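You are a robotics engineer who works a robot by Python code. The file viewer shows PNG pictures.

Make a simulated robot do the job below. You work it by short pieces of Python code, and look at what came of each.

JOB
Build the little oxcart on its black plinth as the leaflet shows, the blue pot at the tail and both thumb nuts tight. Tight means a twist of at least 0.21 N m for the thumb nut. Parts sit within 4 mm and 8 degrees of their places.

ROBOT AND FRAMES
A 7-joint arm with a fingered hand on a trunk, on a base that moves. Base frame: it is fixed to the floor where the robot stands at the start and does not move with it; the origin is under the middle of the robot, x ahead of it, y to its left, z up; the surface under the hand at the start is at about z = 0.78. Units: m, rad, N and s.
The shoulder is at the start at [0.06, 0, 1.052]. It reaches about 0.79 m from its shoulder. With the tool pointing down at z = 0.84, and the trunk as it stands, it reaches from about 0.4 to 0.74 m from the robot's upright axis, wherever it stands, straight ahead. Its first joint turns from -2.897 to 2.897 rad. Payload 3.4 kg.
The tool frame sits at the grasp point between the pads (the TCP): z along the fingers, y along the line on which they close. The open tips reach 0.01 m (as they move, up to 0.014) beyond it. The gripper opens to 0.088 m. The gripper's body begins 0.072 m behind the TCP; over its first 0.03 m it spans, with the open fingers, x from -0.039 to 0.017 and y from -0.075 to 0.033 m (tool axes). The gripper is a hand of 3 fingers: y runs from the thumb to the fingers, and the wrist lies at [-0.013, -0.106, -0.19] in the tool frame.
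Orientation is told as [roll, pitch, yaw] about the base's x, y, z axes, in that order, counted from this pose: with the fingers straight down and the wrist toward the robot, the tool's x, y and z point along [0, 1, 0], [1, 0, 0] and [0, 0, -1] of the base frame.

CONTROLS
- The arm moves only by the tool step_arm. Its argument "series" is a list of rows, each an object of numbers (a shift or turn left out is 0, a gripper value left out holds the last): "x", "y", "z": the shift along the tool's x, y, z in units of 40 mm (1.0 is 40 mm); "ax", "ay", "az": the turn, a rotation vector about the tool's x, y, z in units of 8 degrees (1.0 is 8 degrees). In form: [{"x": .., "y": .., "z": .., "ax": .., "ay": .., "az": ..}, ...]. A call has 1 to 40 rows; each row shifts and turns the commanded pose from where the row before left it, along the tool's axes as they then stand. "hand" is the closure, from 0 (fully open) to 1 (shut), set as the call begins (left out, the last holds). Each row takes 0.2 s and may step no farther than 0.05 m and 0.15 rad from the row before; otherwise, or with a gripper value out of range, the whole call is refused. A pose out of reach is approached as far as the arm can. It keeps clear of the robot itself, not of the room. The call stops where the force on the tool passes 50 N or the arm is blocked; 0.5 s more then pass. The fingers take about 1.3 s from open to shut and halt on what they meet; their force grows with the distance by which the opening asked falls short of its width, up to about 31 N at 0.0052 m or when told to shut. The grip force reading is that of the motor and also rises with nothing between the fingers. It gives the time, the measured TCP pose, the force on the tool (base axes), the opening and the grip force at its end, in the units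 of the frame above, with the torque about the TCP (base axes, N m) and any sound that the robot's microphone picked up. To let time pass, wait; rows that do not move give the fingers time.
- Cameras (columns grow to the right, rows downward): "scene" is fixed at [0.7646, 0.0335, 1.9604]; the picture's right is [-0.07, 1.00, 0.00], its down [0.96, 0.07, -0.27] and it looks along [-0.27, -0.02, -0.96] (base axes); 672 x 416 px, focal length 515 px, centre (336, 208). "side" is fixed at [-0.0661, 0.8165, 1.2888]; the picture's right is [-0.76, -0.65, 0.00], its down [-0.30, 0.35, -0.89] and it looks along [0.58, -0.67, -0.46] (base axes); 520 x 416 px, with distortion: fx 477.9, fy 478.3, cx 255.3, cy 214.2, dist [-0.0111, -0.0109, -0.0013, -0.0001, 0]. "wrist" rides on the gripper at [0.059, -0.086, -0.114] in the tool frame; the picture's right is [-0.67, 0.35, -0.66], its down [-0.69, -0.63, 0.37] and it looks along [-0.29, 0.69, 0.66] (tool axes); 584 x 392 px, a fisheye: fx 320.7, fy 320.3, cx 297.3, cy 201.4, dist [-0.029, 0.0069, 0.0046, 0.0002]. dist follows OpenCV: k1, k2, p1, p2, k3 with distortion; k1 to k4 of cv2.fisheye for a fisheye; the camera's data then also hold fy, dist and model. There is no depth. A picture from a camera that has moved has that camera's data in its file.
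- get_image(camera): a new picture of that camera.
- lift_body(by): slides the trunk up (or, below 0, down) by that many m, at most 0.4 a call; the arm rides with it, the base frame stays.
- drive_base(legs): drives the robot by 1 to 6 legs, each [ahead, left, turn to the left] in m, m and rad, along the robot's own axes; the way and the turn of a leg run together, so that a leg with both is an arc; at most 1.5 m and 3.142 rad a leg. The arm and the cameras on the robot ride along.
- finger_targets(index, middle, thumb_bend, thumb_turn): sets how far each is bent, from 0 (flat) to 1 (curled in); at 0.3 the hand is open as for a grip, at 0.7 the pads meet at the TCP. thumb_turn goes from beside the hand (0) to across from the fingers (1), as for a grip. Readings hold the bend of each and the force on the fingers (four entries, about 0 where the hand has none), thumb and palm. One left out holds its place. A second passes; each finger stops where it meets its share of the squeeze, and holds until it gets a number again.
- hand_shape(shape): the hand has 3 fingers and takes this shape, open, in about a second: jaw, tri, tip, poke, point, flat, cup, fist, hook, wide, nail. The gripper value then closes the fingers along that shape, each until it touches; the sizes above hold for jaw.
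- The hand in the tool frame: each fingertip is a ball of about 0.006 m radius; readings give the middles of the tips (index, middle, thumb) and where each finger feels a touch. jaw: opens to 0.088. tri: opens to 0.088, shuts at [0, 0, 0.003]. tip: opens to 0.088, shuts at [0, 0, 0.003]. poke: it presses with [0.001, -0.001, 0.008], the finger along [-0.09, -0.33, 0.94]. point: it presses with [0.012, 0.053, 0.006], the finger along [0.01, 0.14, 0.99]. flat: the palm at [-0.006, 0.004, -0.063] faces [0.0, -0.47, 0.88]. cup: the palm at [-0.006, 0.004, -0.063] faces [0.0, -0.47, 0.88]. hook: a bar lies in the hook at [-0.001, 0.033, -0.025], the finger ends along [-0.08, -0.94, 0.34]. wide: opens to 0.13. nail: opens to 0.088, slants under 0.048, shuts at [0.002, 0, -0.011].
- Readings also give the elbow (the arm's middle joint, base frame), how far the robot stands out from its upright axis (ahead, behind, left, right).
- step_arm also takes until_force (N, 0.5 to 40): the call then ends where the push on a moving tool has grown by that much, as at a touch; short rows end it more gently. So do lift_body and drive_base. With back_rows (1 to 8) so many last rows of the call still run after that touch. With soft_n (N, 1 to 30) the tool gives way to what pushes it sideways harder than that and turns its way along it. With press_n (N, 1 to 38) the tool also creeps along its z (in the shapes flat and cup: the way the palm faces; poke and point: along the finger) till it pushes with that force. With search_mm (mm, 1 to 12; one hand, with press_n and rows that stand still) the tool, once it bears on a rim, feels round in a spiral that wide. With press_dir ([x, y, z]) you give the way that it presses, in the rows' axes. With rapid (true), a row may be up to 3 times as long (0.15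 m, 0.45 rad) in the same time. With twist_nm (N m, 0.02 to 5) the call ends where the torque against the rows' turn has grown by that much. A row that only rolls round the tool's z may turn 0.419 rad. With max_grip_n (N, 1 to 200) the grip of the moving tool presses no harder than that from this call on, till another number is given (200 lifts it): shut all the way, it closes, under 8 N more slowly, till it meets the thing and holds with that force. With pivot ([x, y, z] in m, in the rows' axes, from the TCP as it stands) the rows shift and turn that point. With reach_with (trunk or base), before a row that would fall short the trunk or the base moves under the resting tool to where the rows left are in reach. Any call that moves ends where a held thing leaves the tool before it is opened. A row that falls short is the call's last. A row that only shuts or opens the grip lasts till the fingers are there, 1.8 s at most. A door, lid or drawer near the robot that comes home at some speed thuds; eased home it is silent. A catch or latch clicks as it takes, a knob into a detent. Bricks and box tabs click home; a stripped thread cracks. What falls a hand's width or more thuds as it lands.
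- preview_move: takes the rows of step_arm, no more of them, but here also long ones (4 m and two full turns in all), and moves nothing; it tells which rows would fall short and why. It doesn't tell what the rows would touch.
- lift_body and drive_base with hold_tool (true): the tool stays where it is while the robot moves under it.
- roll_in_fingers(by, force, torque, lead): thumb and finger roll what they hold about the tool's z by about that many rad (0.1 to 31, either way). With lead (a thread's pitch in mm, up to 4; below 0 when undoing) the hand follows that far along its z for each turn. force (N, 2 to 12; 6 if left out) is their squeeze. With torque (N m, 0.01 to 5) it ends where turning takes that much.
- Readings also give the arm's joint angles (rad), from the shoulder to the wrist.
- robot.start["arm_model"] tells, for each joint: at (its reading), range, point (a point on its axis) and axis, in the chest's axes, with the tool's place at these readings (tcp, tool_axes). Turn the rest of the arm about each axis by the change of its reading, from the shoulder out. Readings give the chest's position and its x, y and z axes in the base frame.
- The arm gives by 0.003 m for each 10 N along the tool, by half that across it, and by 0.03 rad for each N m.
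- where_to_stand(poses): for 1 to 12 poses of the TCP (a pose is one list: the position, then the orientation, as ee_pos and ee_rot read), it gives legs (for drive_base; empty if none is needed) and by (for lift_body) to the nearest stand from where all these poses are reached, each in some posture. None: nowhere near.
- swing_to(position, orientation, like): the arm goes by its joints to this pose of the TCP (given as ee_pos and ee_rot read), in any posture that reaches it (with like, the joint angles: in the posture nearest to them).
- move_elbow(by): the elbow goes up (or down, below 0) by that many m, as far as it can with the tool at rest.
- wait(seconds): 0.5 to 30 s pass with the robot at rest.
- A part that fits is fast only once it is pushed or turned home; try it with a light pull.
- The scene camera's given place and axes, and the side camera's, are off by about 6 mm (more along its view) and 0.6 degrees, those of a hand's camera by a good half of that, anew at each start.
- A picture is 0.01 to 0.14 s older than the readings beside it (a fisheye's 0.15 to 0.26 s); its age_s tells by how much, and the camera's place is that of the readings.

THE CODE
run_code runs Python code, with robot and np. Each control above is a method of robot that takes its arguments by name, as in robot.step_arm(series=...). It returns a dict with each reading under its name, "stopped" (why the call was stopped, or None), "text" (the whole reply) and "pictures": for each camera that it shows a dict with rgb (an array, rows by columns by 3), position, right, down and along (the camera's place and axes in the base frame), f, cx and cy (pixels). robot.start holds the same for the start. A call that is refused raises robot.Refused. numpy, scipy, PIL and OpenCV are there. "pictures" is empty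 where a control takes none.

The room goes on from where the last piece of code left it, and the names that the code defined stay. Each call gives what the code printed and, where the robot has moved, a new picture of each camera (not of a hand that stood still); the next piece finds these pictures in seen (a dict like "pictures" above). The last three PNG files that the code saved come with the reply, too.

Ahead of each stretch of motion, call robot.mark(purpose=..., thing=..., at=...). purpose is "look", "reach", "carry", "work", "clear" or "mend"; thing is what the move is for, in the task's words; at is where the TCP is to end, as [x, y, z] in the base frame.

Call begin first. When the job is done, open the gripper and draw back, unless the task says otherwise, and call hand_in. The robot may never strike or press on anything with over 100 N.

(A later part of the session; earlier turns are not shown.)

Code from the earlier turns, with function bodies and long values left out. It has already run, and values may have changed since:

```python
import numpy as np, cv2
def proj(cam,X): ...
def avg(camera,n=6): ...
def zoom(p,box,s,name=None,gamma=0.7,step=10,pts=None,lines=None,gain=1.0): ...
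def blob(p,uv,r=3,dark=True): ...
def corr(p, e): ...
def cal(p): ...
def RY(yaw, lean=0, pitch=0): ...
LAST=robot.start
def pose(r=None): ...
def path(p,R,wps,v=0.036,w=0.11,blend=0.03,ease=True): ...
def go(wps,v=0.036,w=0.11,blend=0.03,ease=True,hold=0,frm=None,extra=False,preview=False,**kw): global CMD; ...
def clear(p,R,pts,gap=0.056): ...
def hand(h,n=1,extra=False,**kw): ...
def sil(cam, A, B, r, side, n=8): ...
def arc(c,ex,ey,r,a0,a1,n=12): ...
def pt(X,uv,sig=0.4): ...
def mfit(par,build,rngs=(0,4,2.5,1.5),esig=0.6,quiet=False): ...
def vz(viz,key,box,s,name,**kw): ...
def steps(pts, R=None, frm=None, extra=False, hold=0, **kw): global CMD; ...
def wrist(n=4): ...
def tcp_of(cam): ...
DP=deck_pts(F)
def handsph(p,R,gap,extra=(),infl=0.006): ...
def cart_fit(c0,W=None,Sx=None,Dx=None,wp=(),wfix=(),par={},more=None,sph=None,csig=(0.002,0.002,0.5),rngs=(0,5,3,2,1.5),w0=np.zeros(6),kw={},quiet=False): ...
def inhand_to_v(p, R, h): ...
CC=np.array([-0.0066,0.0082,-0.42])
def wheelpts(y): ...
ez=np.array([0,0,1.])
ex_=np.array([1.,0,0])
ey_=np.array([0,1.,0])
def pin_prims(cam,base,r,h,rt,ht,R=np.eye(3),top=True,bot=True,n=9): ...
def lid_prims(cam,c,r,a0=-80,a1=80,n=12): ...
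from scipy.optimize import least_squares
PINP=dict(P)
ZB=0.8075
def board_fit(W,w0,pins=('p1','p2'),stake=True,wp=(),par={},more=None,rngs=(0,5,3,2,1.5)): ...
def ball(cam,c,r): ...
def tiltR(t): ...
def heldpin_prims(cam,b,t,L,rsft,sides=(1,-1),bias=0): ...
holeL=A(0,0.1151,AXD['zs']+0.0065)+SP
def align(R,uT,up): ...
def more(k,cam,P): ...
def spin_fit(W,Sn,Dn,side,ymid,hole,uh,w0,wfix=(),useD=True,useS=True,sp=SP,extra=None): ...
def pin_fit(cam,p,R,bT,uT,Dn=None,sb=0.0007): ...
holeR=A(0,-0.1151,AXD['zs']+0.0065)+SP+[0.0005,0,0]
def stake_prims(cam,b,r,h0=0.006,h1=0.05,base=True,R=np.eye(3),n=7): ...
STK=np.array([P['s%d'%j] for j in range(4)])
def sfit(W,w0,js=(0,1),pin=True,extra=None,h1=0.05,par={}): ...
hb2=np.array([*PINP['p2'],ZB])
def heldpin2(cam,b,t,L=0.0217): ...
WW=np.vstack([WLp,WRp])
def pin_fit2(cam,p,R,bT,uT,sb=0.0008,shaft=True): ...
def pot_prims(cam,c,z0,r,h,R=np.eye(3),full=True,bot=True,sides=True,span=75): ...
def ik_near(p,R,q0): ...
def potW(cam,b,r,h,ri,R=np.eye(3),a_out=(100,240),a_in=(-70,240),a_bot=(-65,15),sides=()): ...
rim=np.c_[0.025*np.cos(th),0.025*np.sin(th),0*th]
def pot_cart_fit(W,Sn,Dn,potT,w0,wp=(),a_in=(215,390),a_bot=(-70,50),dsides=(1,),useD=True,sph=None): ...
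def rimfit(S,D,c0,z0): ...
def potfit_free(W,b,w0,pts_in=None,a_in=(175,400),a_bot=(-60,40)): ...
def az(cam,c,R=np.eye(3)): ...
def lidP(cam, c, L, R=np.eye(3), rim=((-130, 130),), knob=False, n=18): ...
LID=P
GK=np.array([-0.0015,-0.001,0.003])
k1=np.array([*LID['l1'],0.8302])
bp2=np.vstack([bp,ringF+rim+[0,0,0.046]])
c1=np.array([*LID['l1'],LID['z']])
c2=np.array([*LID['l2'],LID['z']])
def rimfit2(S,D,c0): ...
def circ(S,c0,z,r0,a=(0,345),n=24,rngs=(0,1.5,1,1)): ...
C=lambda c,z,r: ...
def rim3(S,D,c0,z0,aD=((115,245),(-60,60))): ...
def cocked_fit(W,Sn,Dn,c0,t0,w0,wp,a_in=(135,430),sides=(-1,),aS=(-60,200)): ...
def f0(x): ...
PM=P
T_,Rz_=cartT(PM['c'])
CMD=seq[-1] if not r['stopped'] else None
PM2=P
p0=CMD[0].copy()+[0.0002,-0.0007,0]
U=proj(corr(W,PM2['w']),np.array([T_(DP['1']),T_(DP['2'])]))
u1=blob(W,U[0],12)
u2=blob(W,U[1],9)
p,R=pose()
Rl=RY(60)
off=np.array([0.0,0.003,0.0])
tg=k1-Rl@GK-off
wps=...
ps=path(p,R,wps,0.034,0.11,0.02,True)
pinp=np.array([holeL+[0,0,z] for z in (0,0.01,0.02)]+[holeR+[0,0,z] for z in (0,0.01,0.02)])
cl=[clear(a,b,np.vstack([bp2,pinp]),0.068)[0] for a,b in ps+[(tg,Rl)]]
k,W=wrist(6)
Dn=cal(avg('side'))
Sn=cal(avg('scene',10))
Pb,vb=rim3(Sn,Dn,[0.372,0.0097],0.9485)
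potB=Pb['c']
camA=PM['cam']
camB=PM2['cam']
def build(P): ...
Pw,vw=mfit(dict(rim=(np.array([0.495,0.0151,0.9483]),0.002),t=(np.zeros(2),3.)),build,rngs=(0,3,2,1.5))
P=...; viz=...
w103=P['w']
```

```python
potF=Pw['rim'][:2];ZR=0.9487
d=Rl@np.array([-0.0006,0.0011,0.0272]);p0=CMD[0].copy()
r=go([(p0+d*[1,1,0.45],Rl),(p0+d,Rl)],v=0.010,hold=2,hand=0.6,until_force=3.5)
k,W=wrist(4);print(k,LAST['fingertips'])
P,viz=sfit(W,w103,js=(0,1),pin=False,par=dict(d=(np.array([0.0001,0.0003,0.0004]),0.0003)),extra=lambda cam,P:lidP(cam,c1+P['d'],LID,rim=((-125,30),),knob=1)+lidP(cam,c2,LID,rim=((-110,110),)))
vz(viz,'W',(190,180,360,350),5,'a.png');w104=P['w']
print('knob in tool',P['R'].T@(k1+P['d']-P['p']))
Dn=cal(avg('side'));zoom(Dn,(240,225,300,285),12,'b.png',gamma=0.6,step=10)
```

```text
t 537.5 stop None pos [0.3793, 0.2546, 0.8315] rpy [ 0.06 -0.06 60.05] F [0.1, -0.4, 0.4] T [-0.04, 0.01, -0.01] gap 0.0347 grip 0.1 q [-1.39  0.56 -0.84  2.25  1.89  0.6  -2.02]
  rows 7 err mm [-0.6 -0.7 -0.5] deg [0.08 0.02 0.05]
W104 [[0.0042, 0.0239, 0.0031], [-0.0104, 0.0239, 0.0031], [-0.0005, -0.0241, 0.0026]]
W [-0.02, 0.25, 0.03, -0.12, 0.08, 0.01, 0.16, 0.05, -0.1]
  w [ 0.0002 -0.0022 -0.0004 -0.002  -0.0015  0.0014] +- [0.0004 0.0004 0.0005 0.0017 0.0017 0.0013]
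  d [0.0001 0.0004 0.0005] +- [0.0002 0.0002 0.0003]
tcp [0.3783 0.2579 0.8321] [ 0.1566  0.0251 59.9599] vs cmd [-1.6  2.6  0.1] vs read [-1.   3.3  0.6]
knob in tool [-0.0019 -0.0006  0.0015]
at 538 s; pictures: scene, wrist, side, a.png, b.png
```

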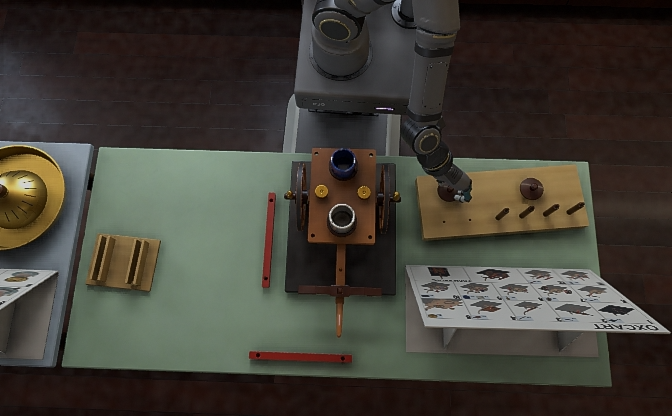

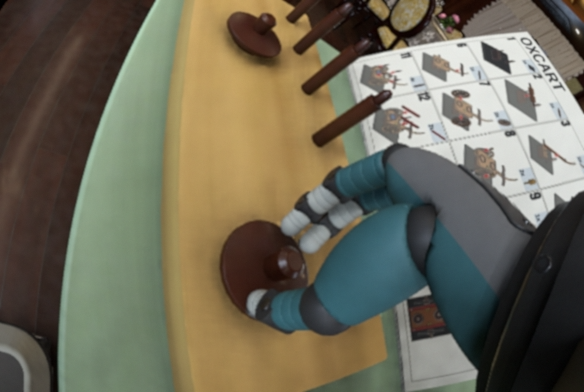

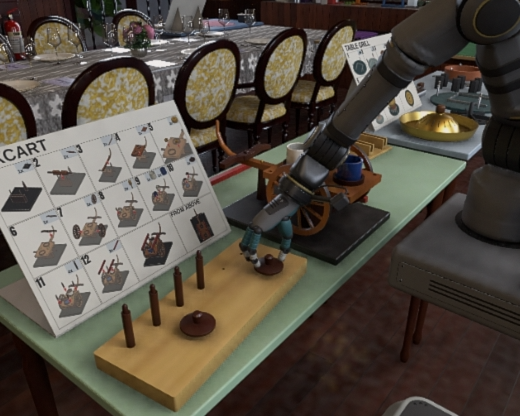

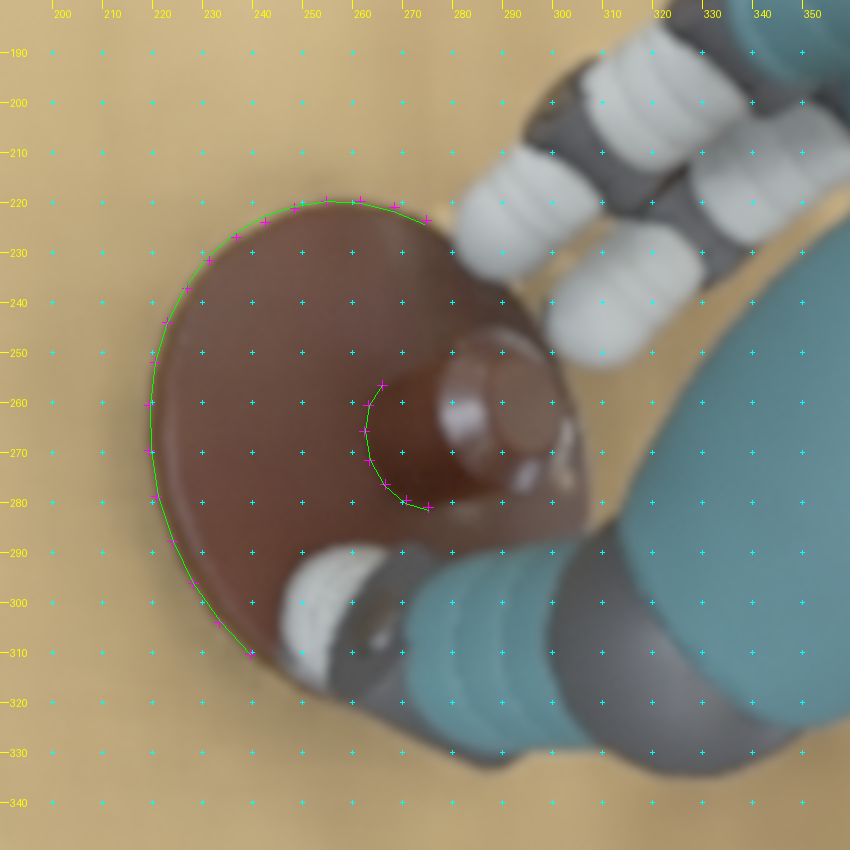

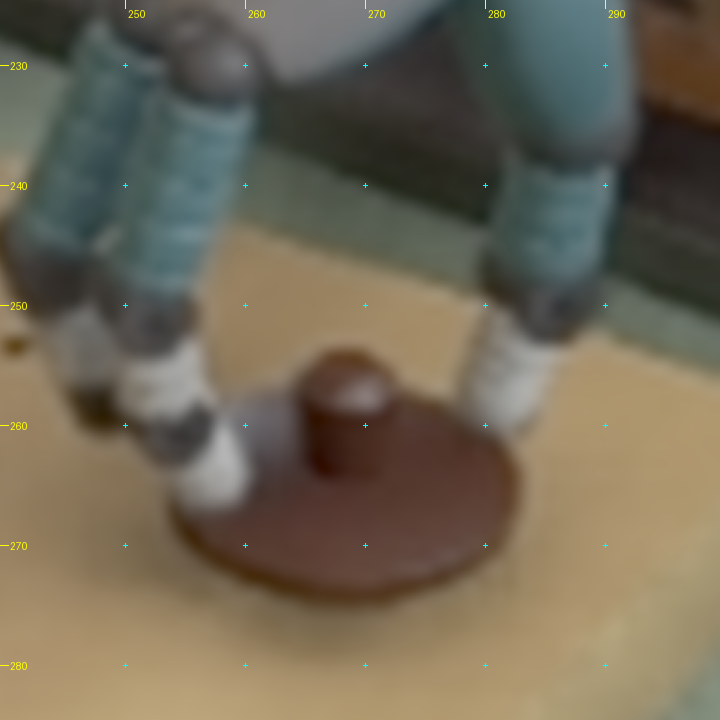

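```python
PK=P
r=hand(1.0,n=2,max_grip_n=10)
print(LAST['fingertips'],LAST.get('touch'),LAST['finger forces'])
assert 0.004<LAST['finger_gap']<0.018
robot.mark(purpose='carry',thing='lid',at=[0.373,0.009,0.967])
p0=CMD[0].copy()
r=steps([p0+[0,0,z] for z in (0.004,0.014,0.028)],hold=2)
k,W=wrist(4);print(k,LAST['fingertips'],LAST.get('touch'))
Dn=cal(avg('side'))
def heldlid(W,Dn,cT,t0,w0,rim=((-125,15),)):
    def build(P):
        cam=corr(W,P['w']);pw,Rw_=tcp_of(cam);c=pw+Rw_@P['c'];Rp=tiltR(P['t'])
        o=[('W',cam,lidP(cam,c,LID,Rp,rim=rim)+[arc(c+LID['ht']*Rp[:,2],Rp[:,0],Rp[:,1],LID['rt'],az(cam,c)-90,az(cam,c)+40,7)]+stake_prims(cam,[*STK[0],ZB],PINP['rs'])+stake_prims(cam,[*STK[1],ZB],PINP['rs'])+lidP(cam,c2,LID,rim=((-110,110),)))]
        if Dn is not None: o.append(('D',Dn,lidP(Dn,c,LID,Rp,rim=((-100,100),))))
        return o
    return mfit(dict(w=(w0,0.002),c=(cT,0.001),t=(t0,2.5)),build,rngs=(0,4,3,2,1.5))
P,viz=heldlid(W,Dn,PK['R'].T@(c1+PK['d']-PK['p']),np.zeros(2),w104)
vz(viz,'W',(190,180,360,350),5,'a.png');vz(viz,'D',(240,215,300,275),12,'b.png')
```

```text
t 539.4 stop None pos [0.3798, 0.2549, 0.8338] rpy [ 0.06 -0.06 60.05] F [0.2, -1.0, 1.1] T [-0.01, 0.0, 0.0] gap 0.0067 grip 10.1 q [-1.39  0.55 -0.84  2.25  1.89  0.6  -2.02]
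[[0.0051, 0.0079, 0.0039], [-0.0086, 0.0056, 0.0034], [-0.0001, -0.0156, 0.0031]] [[0.0027, 0.0041, 0.003], [-0.0062, 0.0026, 0.0067], [-0.0014, -0.01, 0.0032]] [1.4, 3.2, 0.0, 0.1, 2.9, 0.0]
t 540.5 stop None pos [0.3783, 0.2559, 0.8581] rpy [ 0.06 -0.06 60.05] F [0.0, 0.1, 0.9] T [0.02, 0.01, 0.01] gap 0.0074 grip 7.1 q [-1.42  0.44 -0.87  2.25  1.72  0.55 -1.89]
  err mm [-1.6  0.6 -1.9] ff [4.3, 5.0, 0.0, 0.0, 7.3, 0.0] meanF [-0.33, -0.16, 0.07]
W105 [[0.0044, 0.0078, 0.0027], [-0.0086, 0.0056, 0.0034], [0.0003, -0.0124, 0.0022]] [[0.0032, 0.0047, 0.0033], [-0.0061, 0.004, 0.0041], [0.0001, -0.0084, 0.0031]]
W [0.19, -0.3, -0.05, 0.19, -0.17, -0.2, 0.07, -0.15, -0.08]
D [-0.26]
  w [-0.0021 -0.0021  0.0019 -0.003  -0.0018  0.0028] +- [0.0004 0.0005 0.0005 0.0018 0.0017 0.0014]
  c [-0.0021 -0.0021  0.0153] +- [0.0002 0.0003 0.0005]
  t [0.0822 0.2569] +- [0.4262 0.7691]
at 541 s; pictures: scene, wrist, side, a.png, b.png
```

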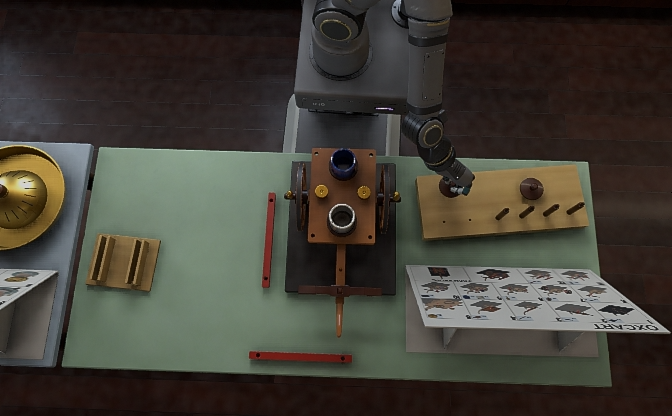

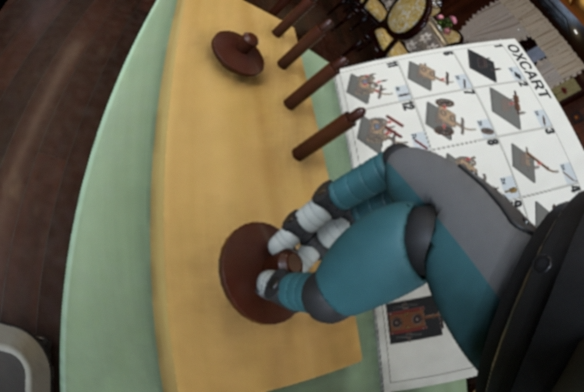

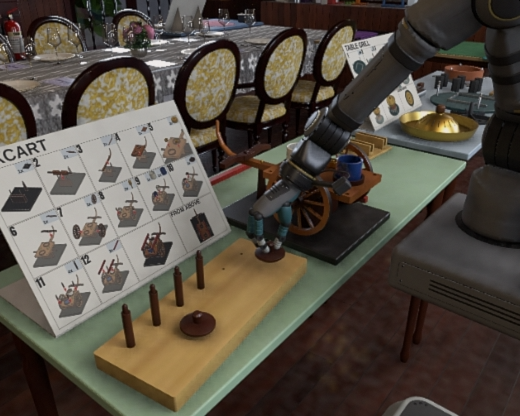

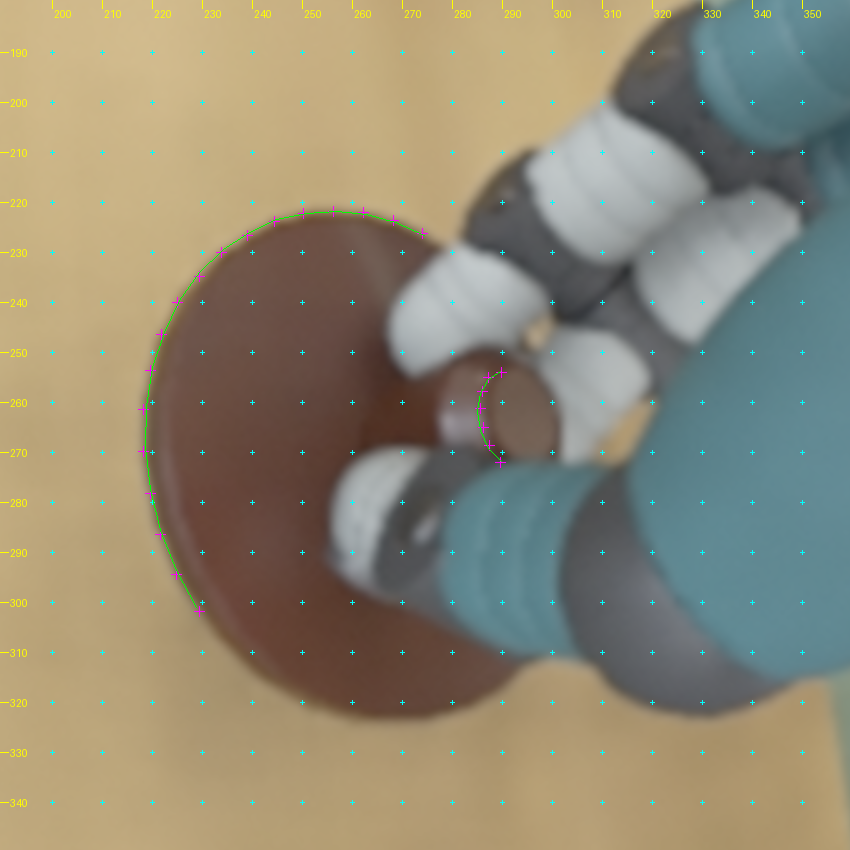

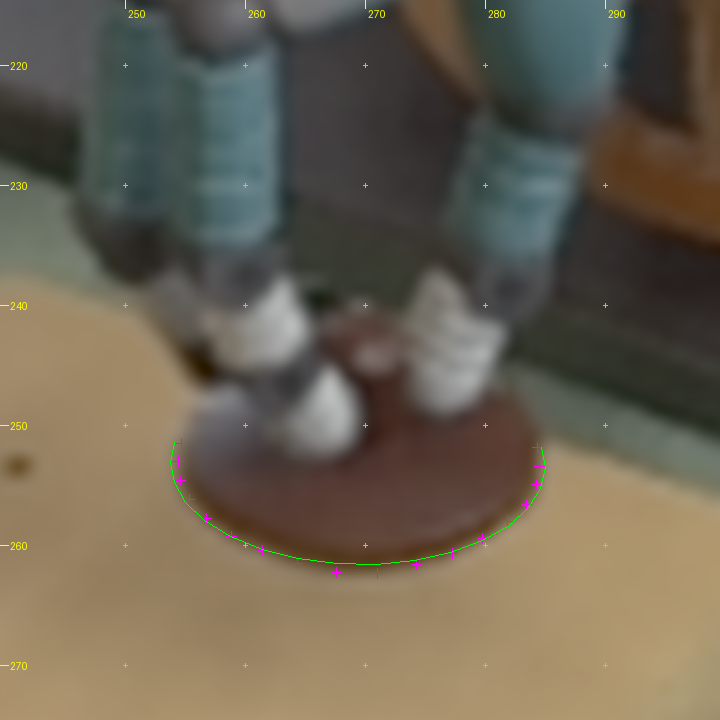

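```python
lidT=P['c'].copy();Rt=RY(78);off=np.array([0.0,0.002,0.001])
hv=np.array([*potB,ZR+0.015])-Rt@lidT-off;print(hv)
wps=[(np.array([0.378,0.235,0.94]),Rl),(np.array([0.373,0.14,1.005]),RY(68)),(np.array([hv[0],hv[1]+0.015,1.003]),Rt),(hv,Rt)]
ps=path(*CMD,wps,0.033,0.11,0.03,True)
cl=[round(np.linalg.norm(np.vstack([WW,pinp])[:,None]-(p+R@(lidT+[0,0,0.008])+rim*1.1)[None],axis=2).min()*1000) for p,R in ps];print(cl)
assert min(cl)>15
r=go(wps,v=0.033,hold=2)
k,W=wrist(6);print(k,LAST['fingertips'],LAST.get('touch'),LAST['elbow'])
Dn=cal(avg('side'));Sn=cal(avg('scene'))
zoom(W,(130,170,380,392),4,'a.png',gamma=0.6,step=10);zoom(Dn,(310,120,390,200),10,'b.png',gamma=0.6,step=10);zoom(Sn,(305,120,385,200),10,'c.png',gamma=0.6,step=10)
```

```text
[0.3712 0.0094 0.978 ]
[109, 98, 89, 77, 56, 38, 34, 34, 37, 51, 63, 59]
t 543.5 stop None pos [0.3719, 0.0086, 0.9774] rpy [ 0.06 -0.06 78.04] F [0.5, 0.7, 0.1] T [0.0, -0.02, -0.03] gap 0.0045 grip 7.0 q [-1.28 -0.6  -1.33  2.24  0.07  0.94 -1.43]
  rows 14 err mm [ 0.7 -0.8 -0.6] deg [0.07 0.04 0.04]
W106 [[0.0049, 0.0068, 0.0041], [-0.0086, 0.0056, 0.0034], [-0.0002, -0.0131, 0.0031]] [[0.0036, 0.0058, 0.0019], [-0.0064, 0.0032, 0.0027], [0.0007, -0.0089, 0.0018]] [0.072, -0.1634, 1.2665]
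at 544 s; pictures: scene, wrist, side, a.png, b.png, c.png
```

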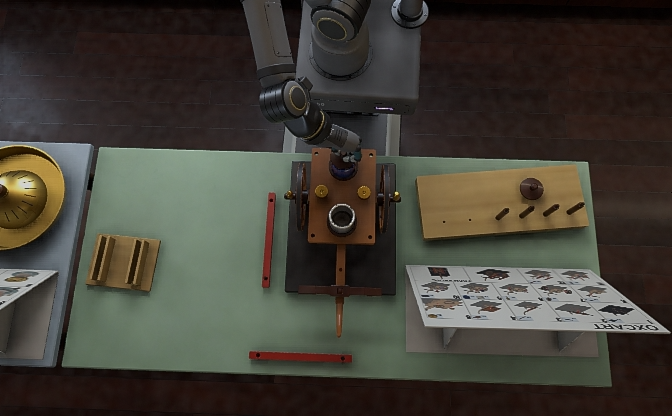

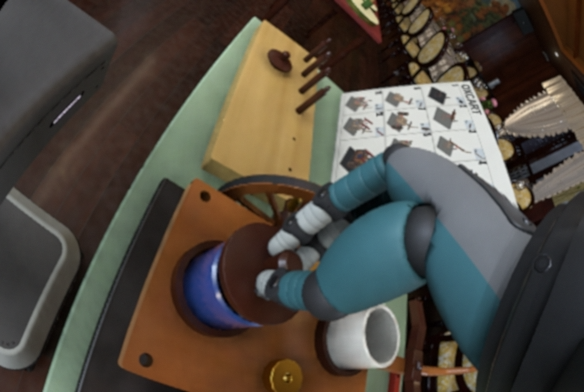

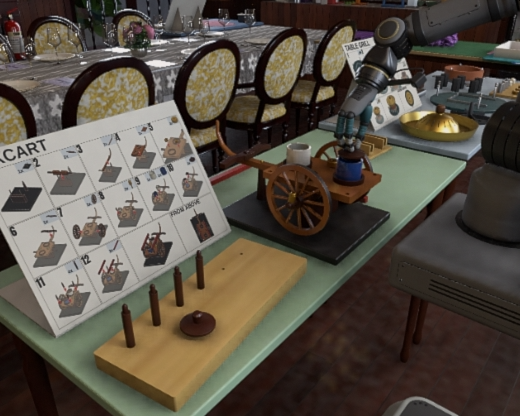

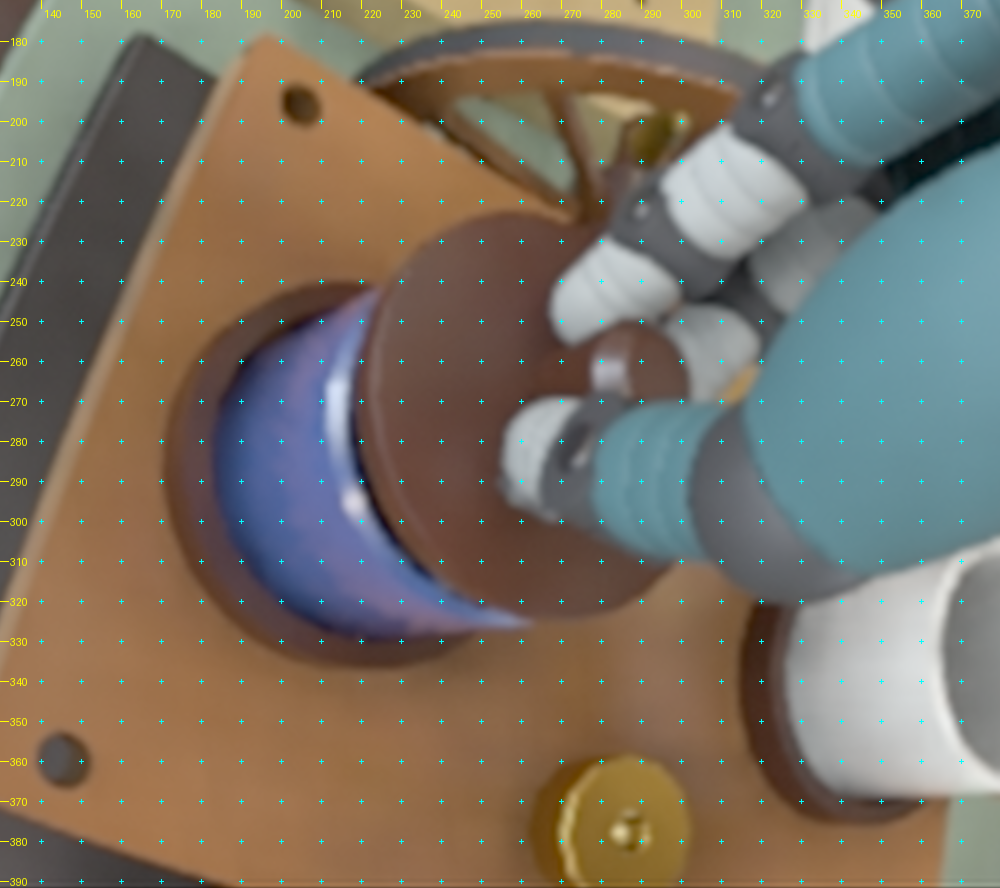

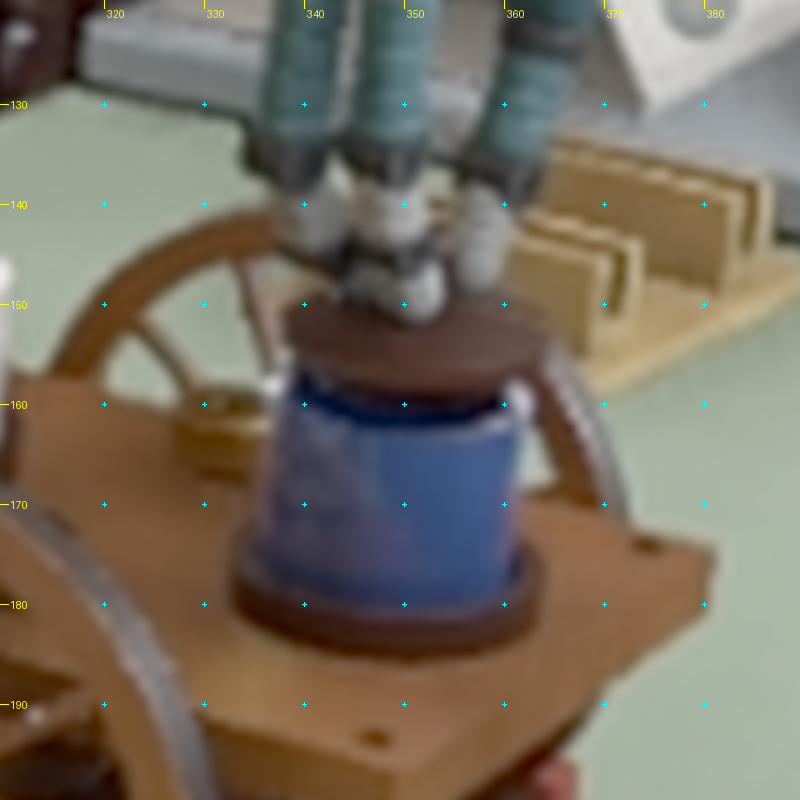

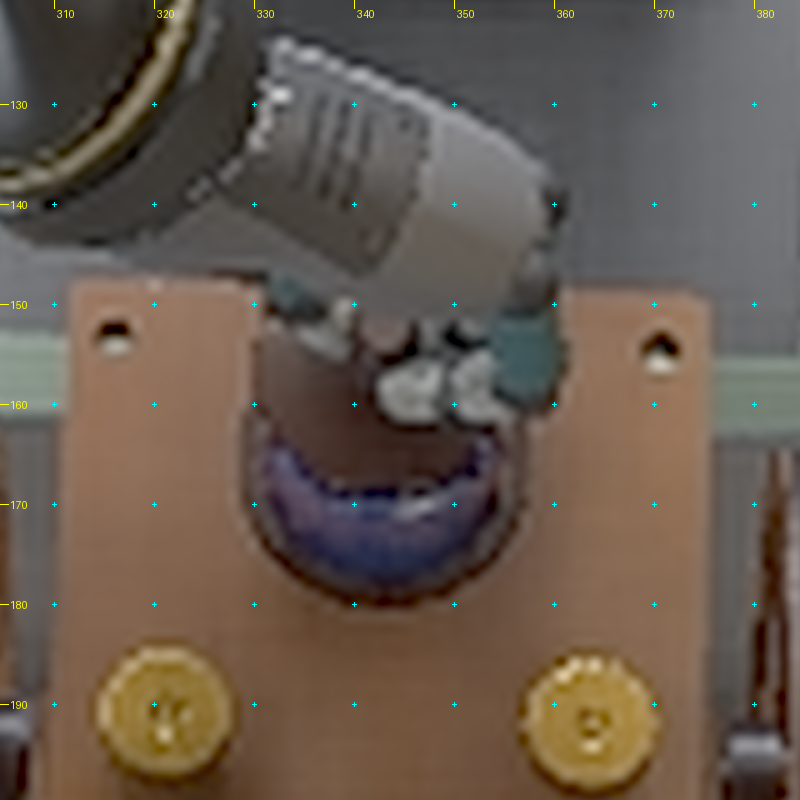

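```python
W106=W;S106=Sn;D106=Dn
def lid_cart_fit(W,Sn,Dn,pot,lidT,w0,wp,rim=((-125,95),),aS=(-85,-5),a_in=(-5,50),sides=(-1,),other=None,aD=((-100,100),),t0=np.zeros(2)):
    p,R=pose();sph=handsph(p,R,0.015,extra=[(np.array([*c,z]),0.027) for c in (potB,potF) for z in (0.925,0.94)]+[(p+R@lidT,0.03)],infl=0.003)
    def more(k,cam,P):
        pw,Rw_=tcp_of(corr(W,P['w']));c=pw+Rw_@P['lc'];Rp=tiltR(P['t']);pr=np.array([*P['pot'],ZR]);a=az(cam,pr)
        if k=='W':
            o=lidP(cam,c,LID,Rp,rim=rim,n=24)+[sil(cam,pr-0.008*ez,pr-0.028*ez,0.0254,s,5) for s in sides]
            if a_in: o+=[arc(pr,ex_,ey_,0.0221,a+a_in[0],a+a_in[1],7)]
            if other is not None: o+=other(cam,P)
            return o
        if k=='S': return [arc(c,Rp[:,0],Rp[:,1],LID['r'],aS[0],aS[1],8)] if aS else []
        if k=='D': return lidP(cam,c,LID,Rp,rim=aD,n=10)
    P,viz=cart_fit(CC,W,Sn,Dn,wp=wp,par=dict(lc=(lidT,0.0007),t=(t0,1.5),pot=(np.array(pot),0.0005)),more=more,sph=sph,csig=(0.0005,0.0005,0.2),w0=w0,kw=dict(spin=False),rngs=(0,4,2.5,1.5,1.2))
    P['lid']=P['p']+P['R']@P['lc'];print('lid',P['lid'],'to pot',(np.array([*P['pot'],ZR])-P['lid'])*1000);return P,viz
u1=blob(W,(145.5,360),10);u2=blob(W,(205,196),7);print(u1,u2)
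def w_init(W,XU):
    def f0(x):
        c=corr(W,x*[.003,.003,.003,.003,.003,.003]);return np.r_[(proj(c,np.array([X for X,u in XU]))-np.array([u for X,u in XU])).ravel(),x]
    return least_squares(f0,np.zeros(6)).x*0.003
w0=w_init(W,[(T_(DP['1']),u1),(T_(DP['2']),u2)]);print(w0)
P,viz=lid_cart_fit(W,Sn,Dn,potB,lidT,w0,[(DP['1'],u1,0.5),(DP['2'],u2,0.5)],aS=(-100,-30),aD=((-100,-60),(60,100)))
vz(viz,'W',(100,160,400,392),3.5,'a.png');vz(viz,'D',(325,135,375,190),14,'b.png');vz(viz,'S',(322,140,364,186),16,'c.png')
```

```text
(np.float64(145.74), np.float64(359.74)) (np.float64(204.41), np.float64(195.89))
[ 0.0004 -0.0029  0.0003  0.0002  0.0006  0.001 ]
W [-0.2, -0.25, 0.22, -0.16, 0.07, -0.02, -0.06, 0.66, [-0.1, -0.1], [0.7, -0.3], -0.06, 0.26, 0.09]
S [-0.07, 0.09, -0.04, -0.07, 0.14, 0.05, 0.17, -0.83, -0.57, -0.8, 0.21]
D [-0.1, -0.42, -0.28, 0.67, -0.31, 0.09, -0.05, 0.04, -0.67, -0.05]
  c [-0.0067  0.0078 -0.1366] +- [0.0002 0.0001 0.087 ]
  lc [-0.0026 -0.0025  0.0165] +- [0.0002 0.0002 0.0004]
  t [ 5.0643 -1.0367] +- [0.6855 0.8638]
  pot [0.3723 0.0088] +- [0.0003 0.0002]
  w [-0.0005 -0.0031  0.0004 -0.0017  0.0038  0.0014] +- [0.0005 0.0005 0.0003 0.0022 0.0022 0.0018]
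tcp [0.3695 0.0122 0.9783] [-0.12 -0.02 77.69] vs cmd [-1.7  2.8  0.3] vs read [-2.4  3.6  0.9]
lid [0.3716 0.0091 0.9618] to pot [  0.7693  -0.3241 -13.1156]
at 544 s; pictures: a.png, b.png, c.png
```

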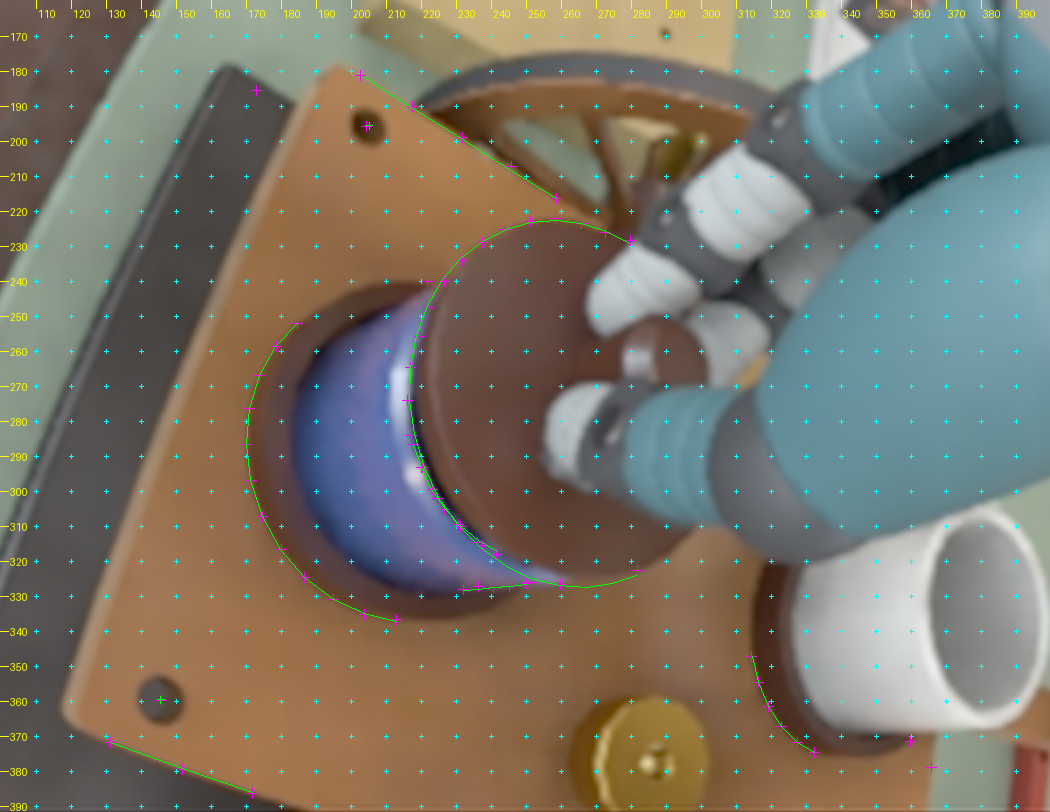

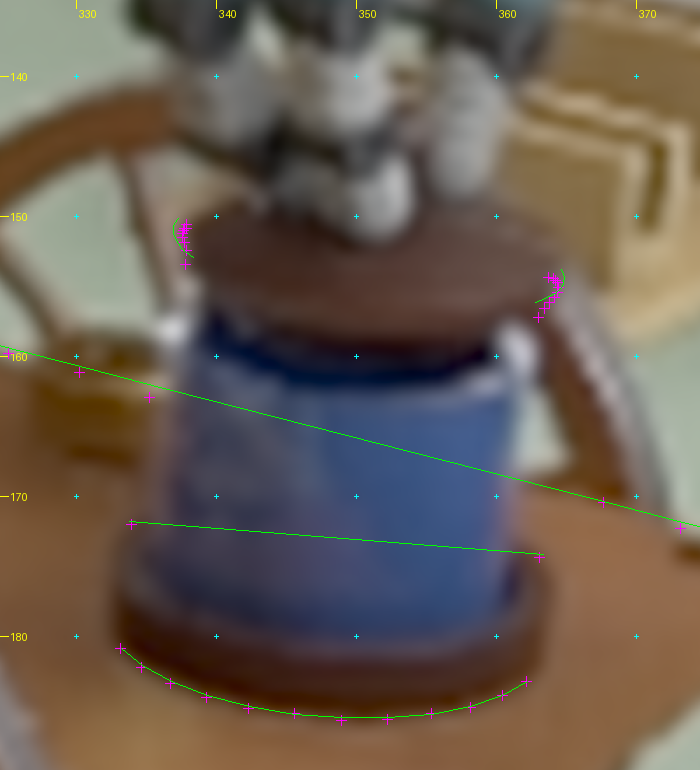

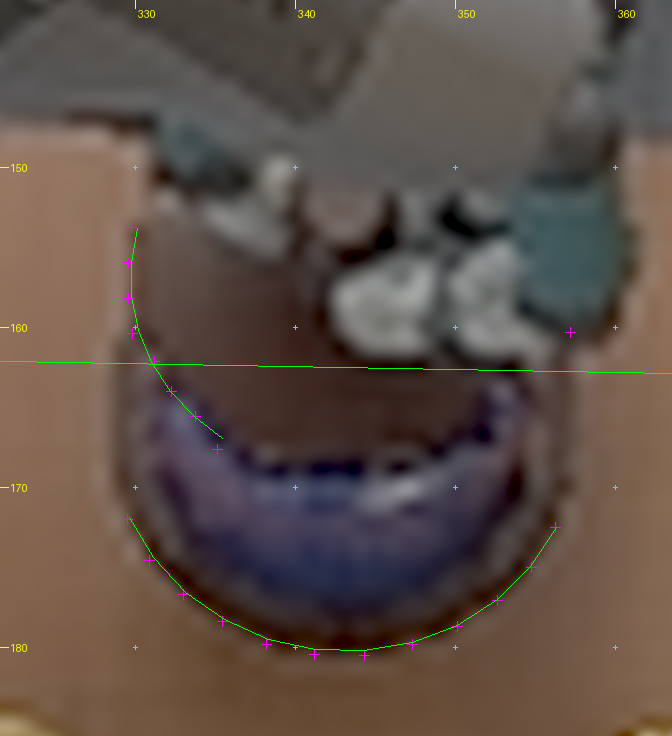

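```python
P,viz=lid_cart_fit(W,Sn,Dn,potB,lidT,P['w'],[(DP['1'],u1,0.5),(DP['2'],u2,0.5)],rim=((-125,-45),(88,112)),aS=(-100,-55),aD=((-95,-80),(80,95)),a_in=(-5,45))
vz(viz,'W',(160,200,330,350),6,'a.png');vz(viz,'D',(325,135,375,190),14,'b.png')
c=P['lid'];zoom(Sn,(322,140,364,186),18,'c.png',gamma=0.5,lines=[proj(Sn,C(c,c[2],0.0275)),proj(Sn,C(c,c[2]+0.0195,0.008)),proj(Sn,C(P['pot'],ZR,0.0221))])
```

```text
W [-0.37, 0.05, 0.4, 0.22, 0.09, 0.03, -0.01, 0.45, [0.1, -0.2], [0.6, -0.2], -0.21, -0.23, 0.2, 0.04]
S [-0.12, 0.03, -0.02, 0.41, 0.2, 0.09, 0.17, -0.8, -0.62, -0.76, 0.39]
D [-0.08, -0.43, -0.25, 0.7, -0.31, 0.1, -0.07, 0.06, -1.0, -0.38]
  c [-0.0067  0.0077 -0.1457] +- [0.0002 0.0001 0.087 ]
  lc [-0.0028 -0.0019  0.0165] +- [0.0001 0.0003 0.0003]
  t [3.4657 0.5862] +- [0.841  0.7212]
  pot [0.3723 0.0087] +- [0.0003 0.0002]
  w [-0.0007 -0.0031 -0.0001 -0.002   0.0054  0.0021] +- [0.0005 0.0005 0.0003 0.0022 0.0023 0.0018]
tcp [0.3693 0.0119 0.9786] [-0.16 -0.08 77.61] vs cmd [-1.9  2.5  0.6] vs read [-2.6  3.3  1.2]
lid [0.3716 0.0095 0.9621] to pot [  0.6328  -0.8143 -13.4437]
at 544 s; pictures: a.png, b.png, c.png
```

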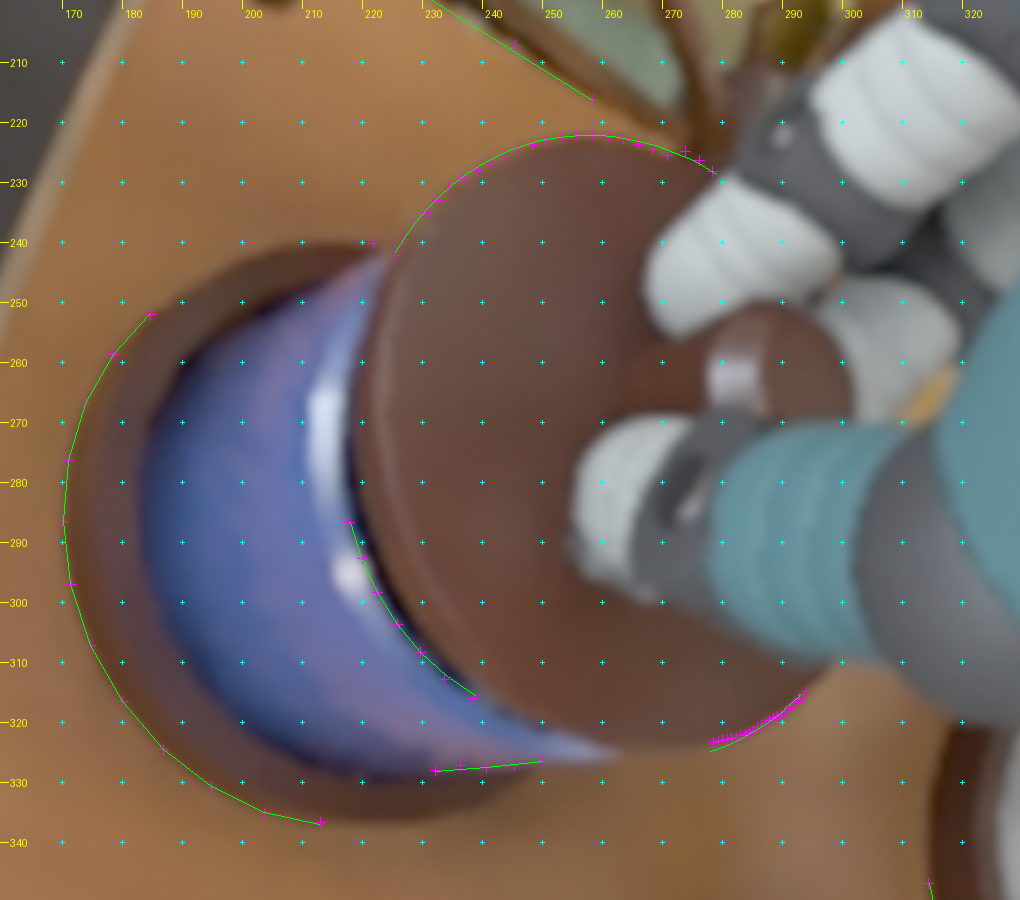

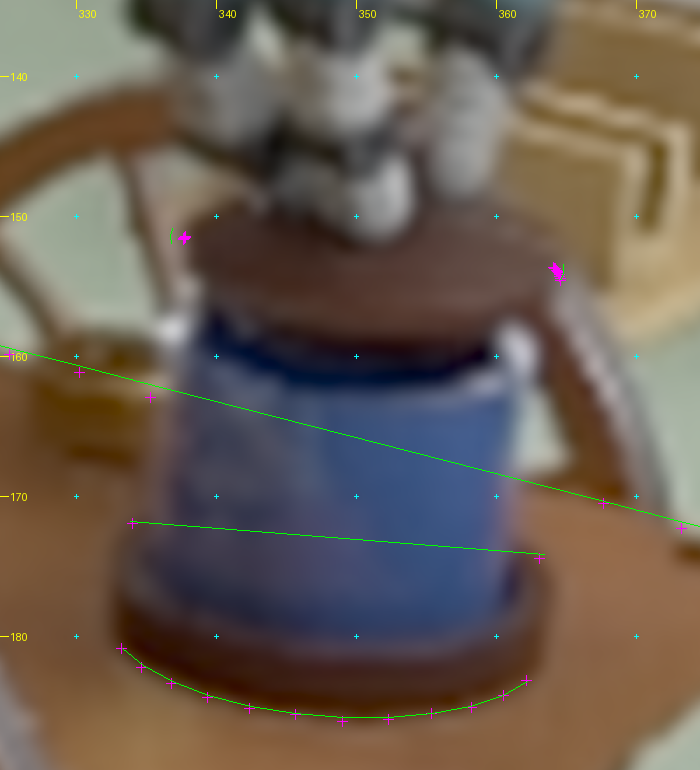

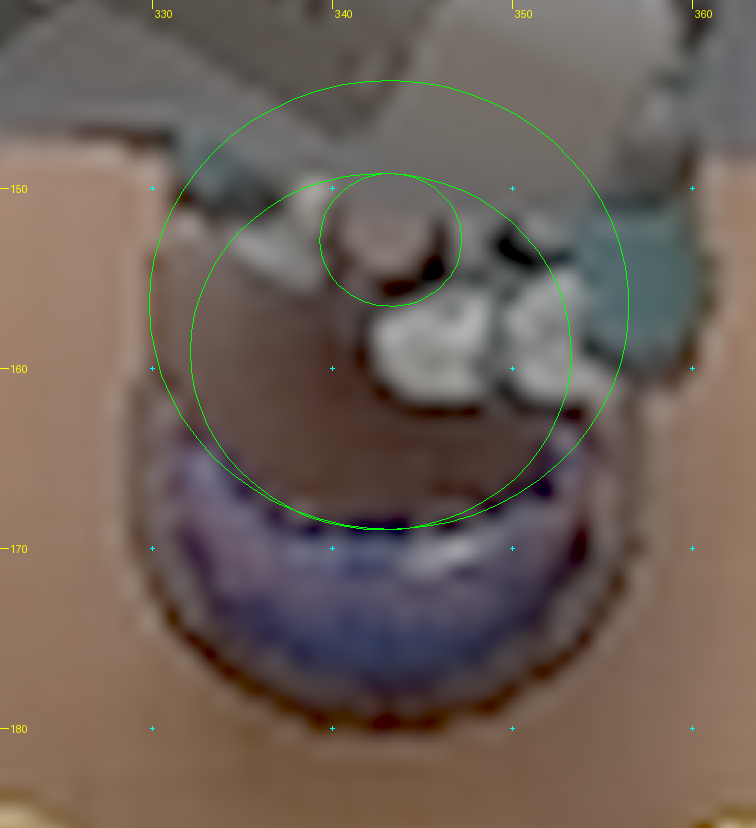

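```python
PLD=P;p0=CMD[0].copy()+[0.0014,-0.0004,0];rd0=pose()[0]
r=steps([p0+[0,0,-z] for z in (0.002,0.004,0.006,0.008,0.0095,0.011,0.012,0.013,0.014,0.015)],hold=2,until_force=3.0)
print('moved',(pose()[0]-rd0)*1000)
k,W=wrist(4);print(k,LAST['fingertips'],LAST.get('touch'))
Dn=cal(avg('side'));Sn=cal(avg('scene'))
zoom(W,(160,200,330,350),6,'a.png',gamma=0.6,step=10);zoom(Dn,(325,135,375,190),14,'b.png',gamma=0.6,step=10);zoom(Sn,(322,140,364,186),16,'c.png',gamma=0.6,step=10)
```

```text
t 545.8 stop stopped in row 9: the force on the tool changed by as much as was asked; the commanded pose now lies on the row's line, as far along as the tool got pos [0.3727, 0.0088, 0.9665] rpy [ 0.06 -0.06 78.04] F [-0.9, -0.4, 1.4] T [0.03, -0.01, -0.02] gap 0.0064 grip 9.1 q [-1.33 -0.6  -1.39  2.24  0.06  0.91 -1.45]
  err mm [ 0.1 -0.2  3.5] ff [5.3, 6.6, 0.0, 0.0, 8.4, 0.0] meanF None
moved [  0.8   0.2 -10.9]
W107 [[0.0047, 0.0064, 0.0032], [-0.0097, 0.0066, 0.0034], [-0.0002, -0.0131, 0.0031]] [[0.0018, 0.0051, 0.0047], [-0.0073, 0.0048, 0.0044], [-0.0008, -0.0081, 0.0017]]
at 546 s; pictures: scene, wrist, side, a.png, b.png, c.png
```

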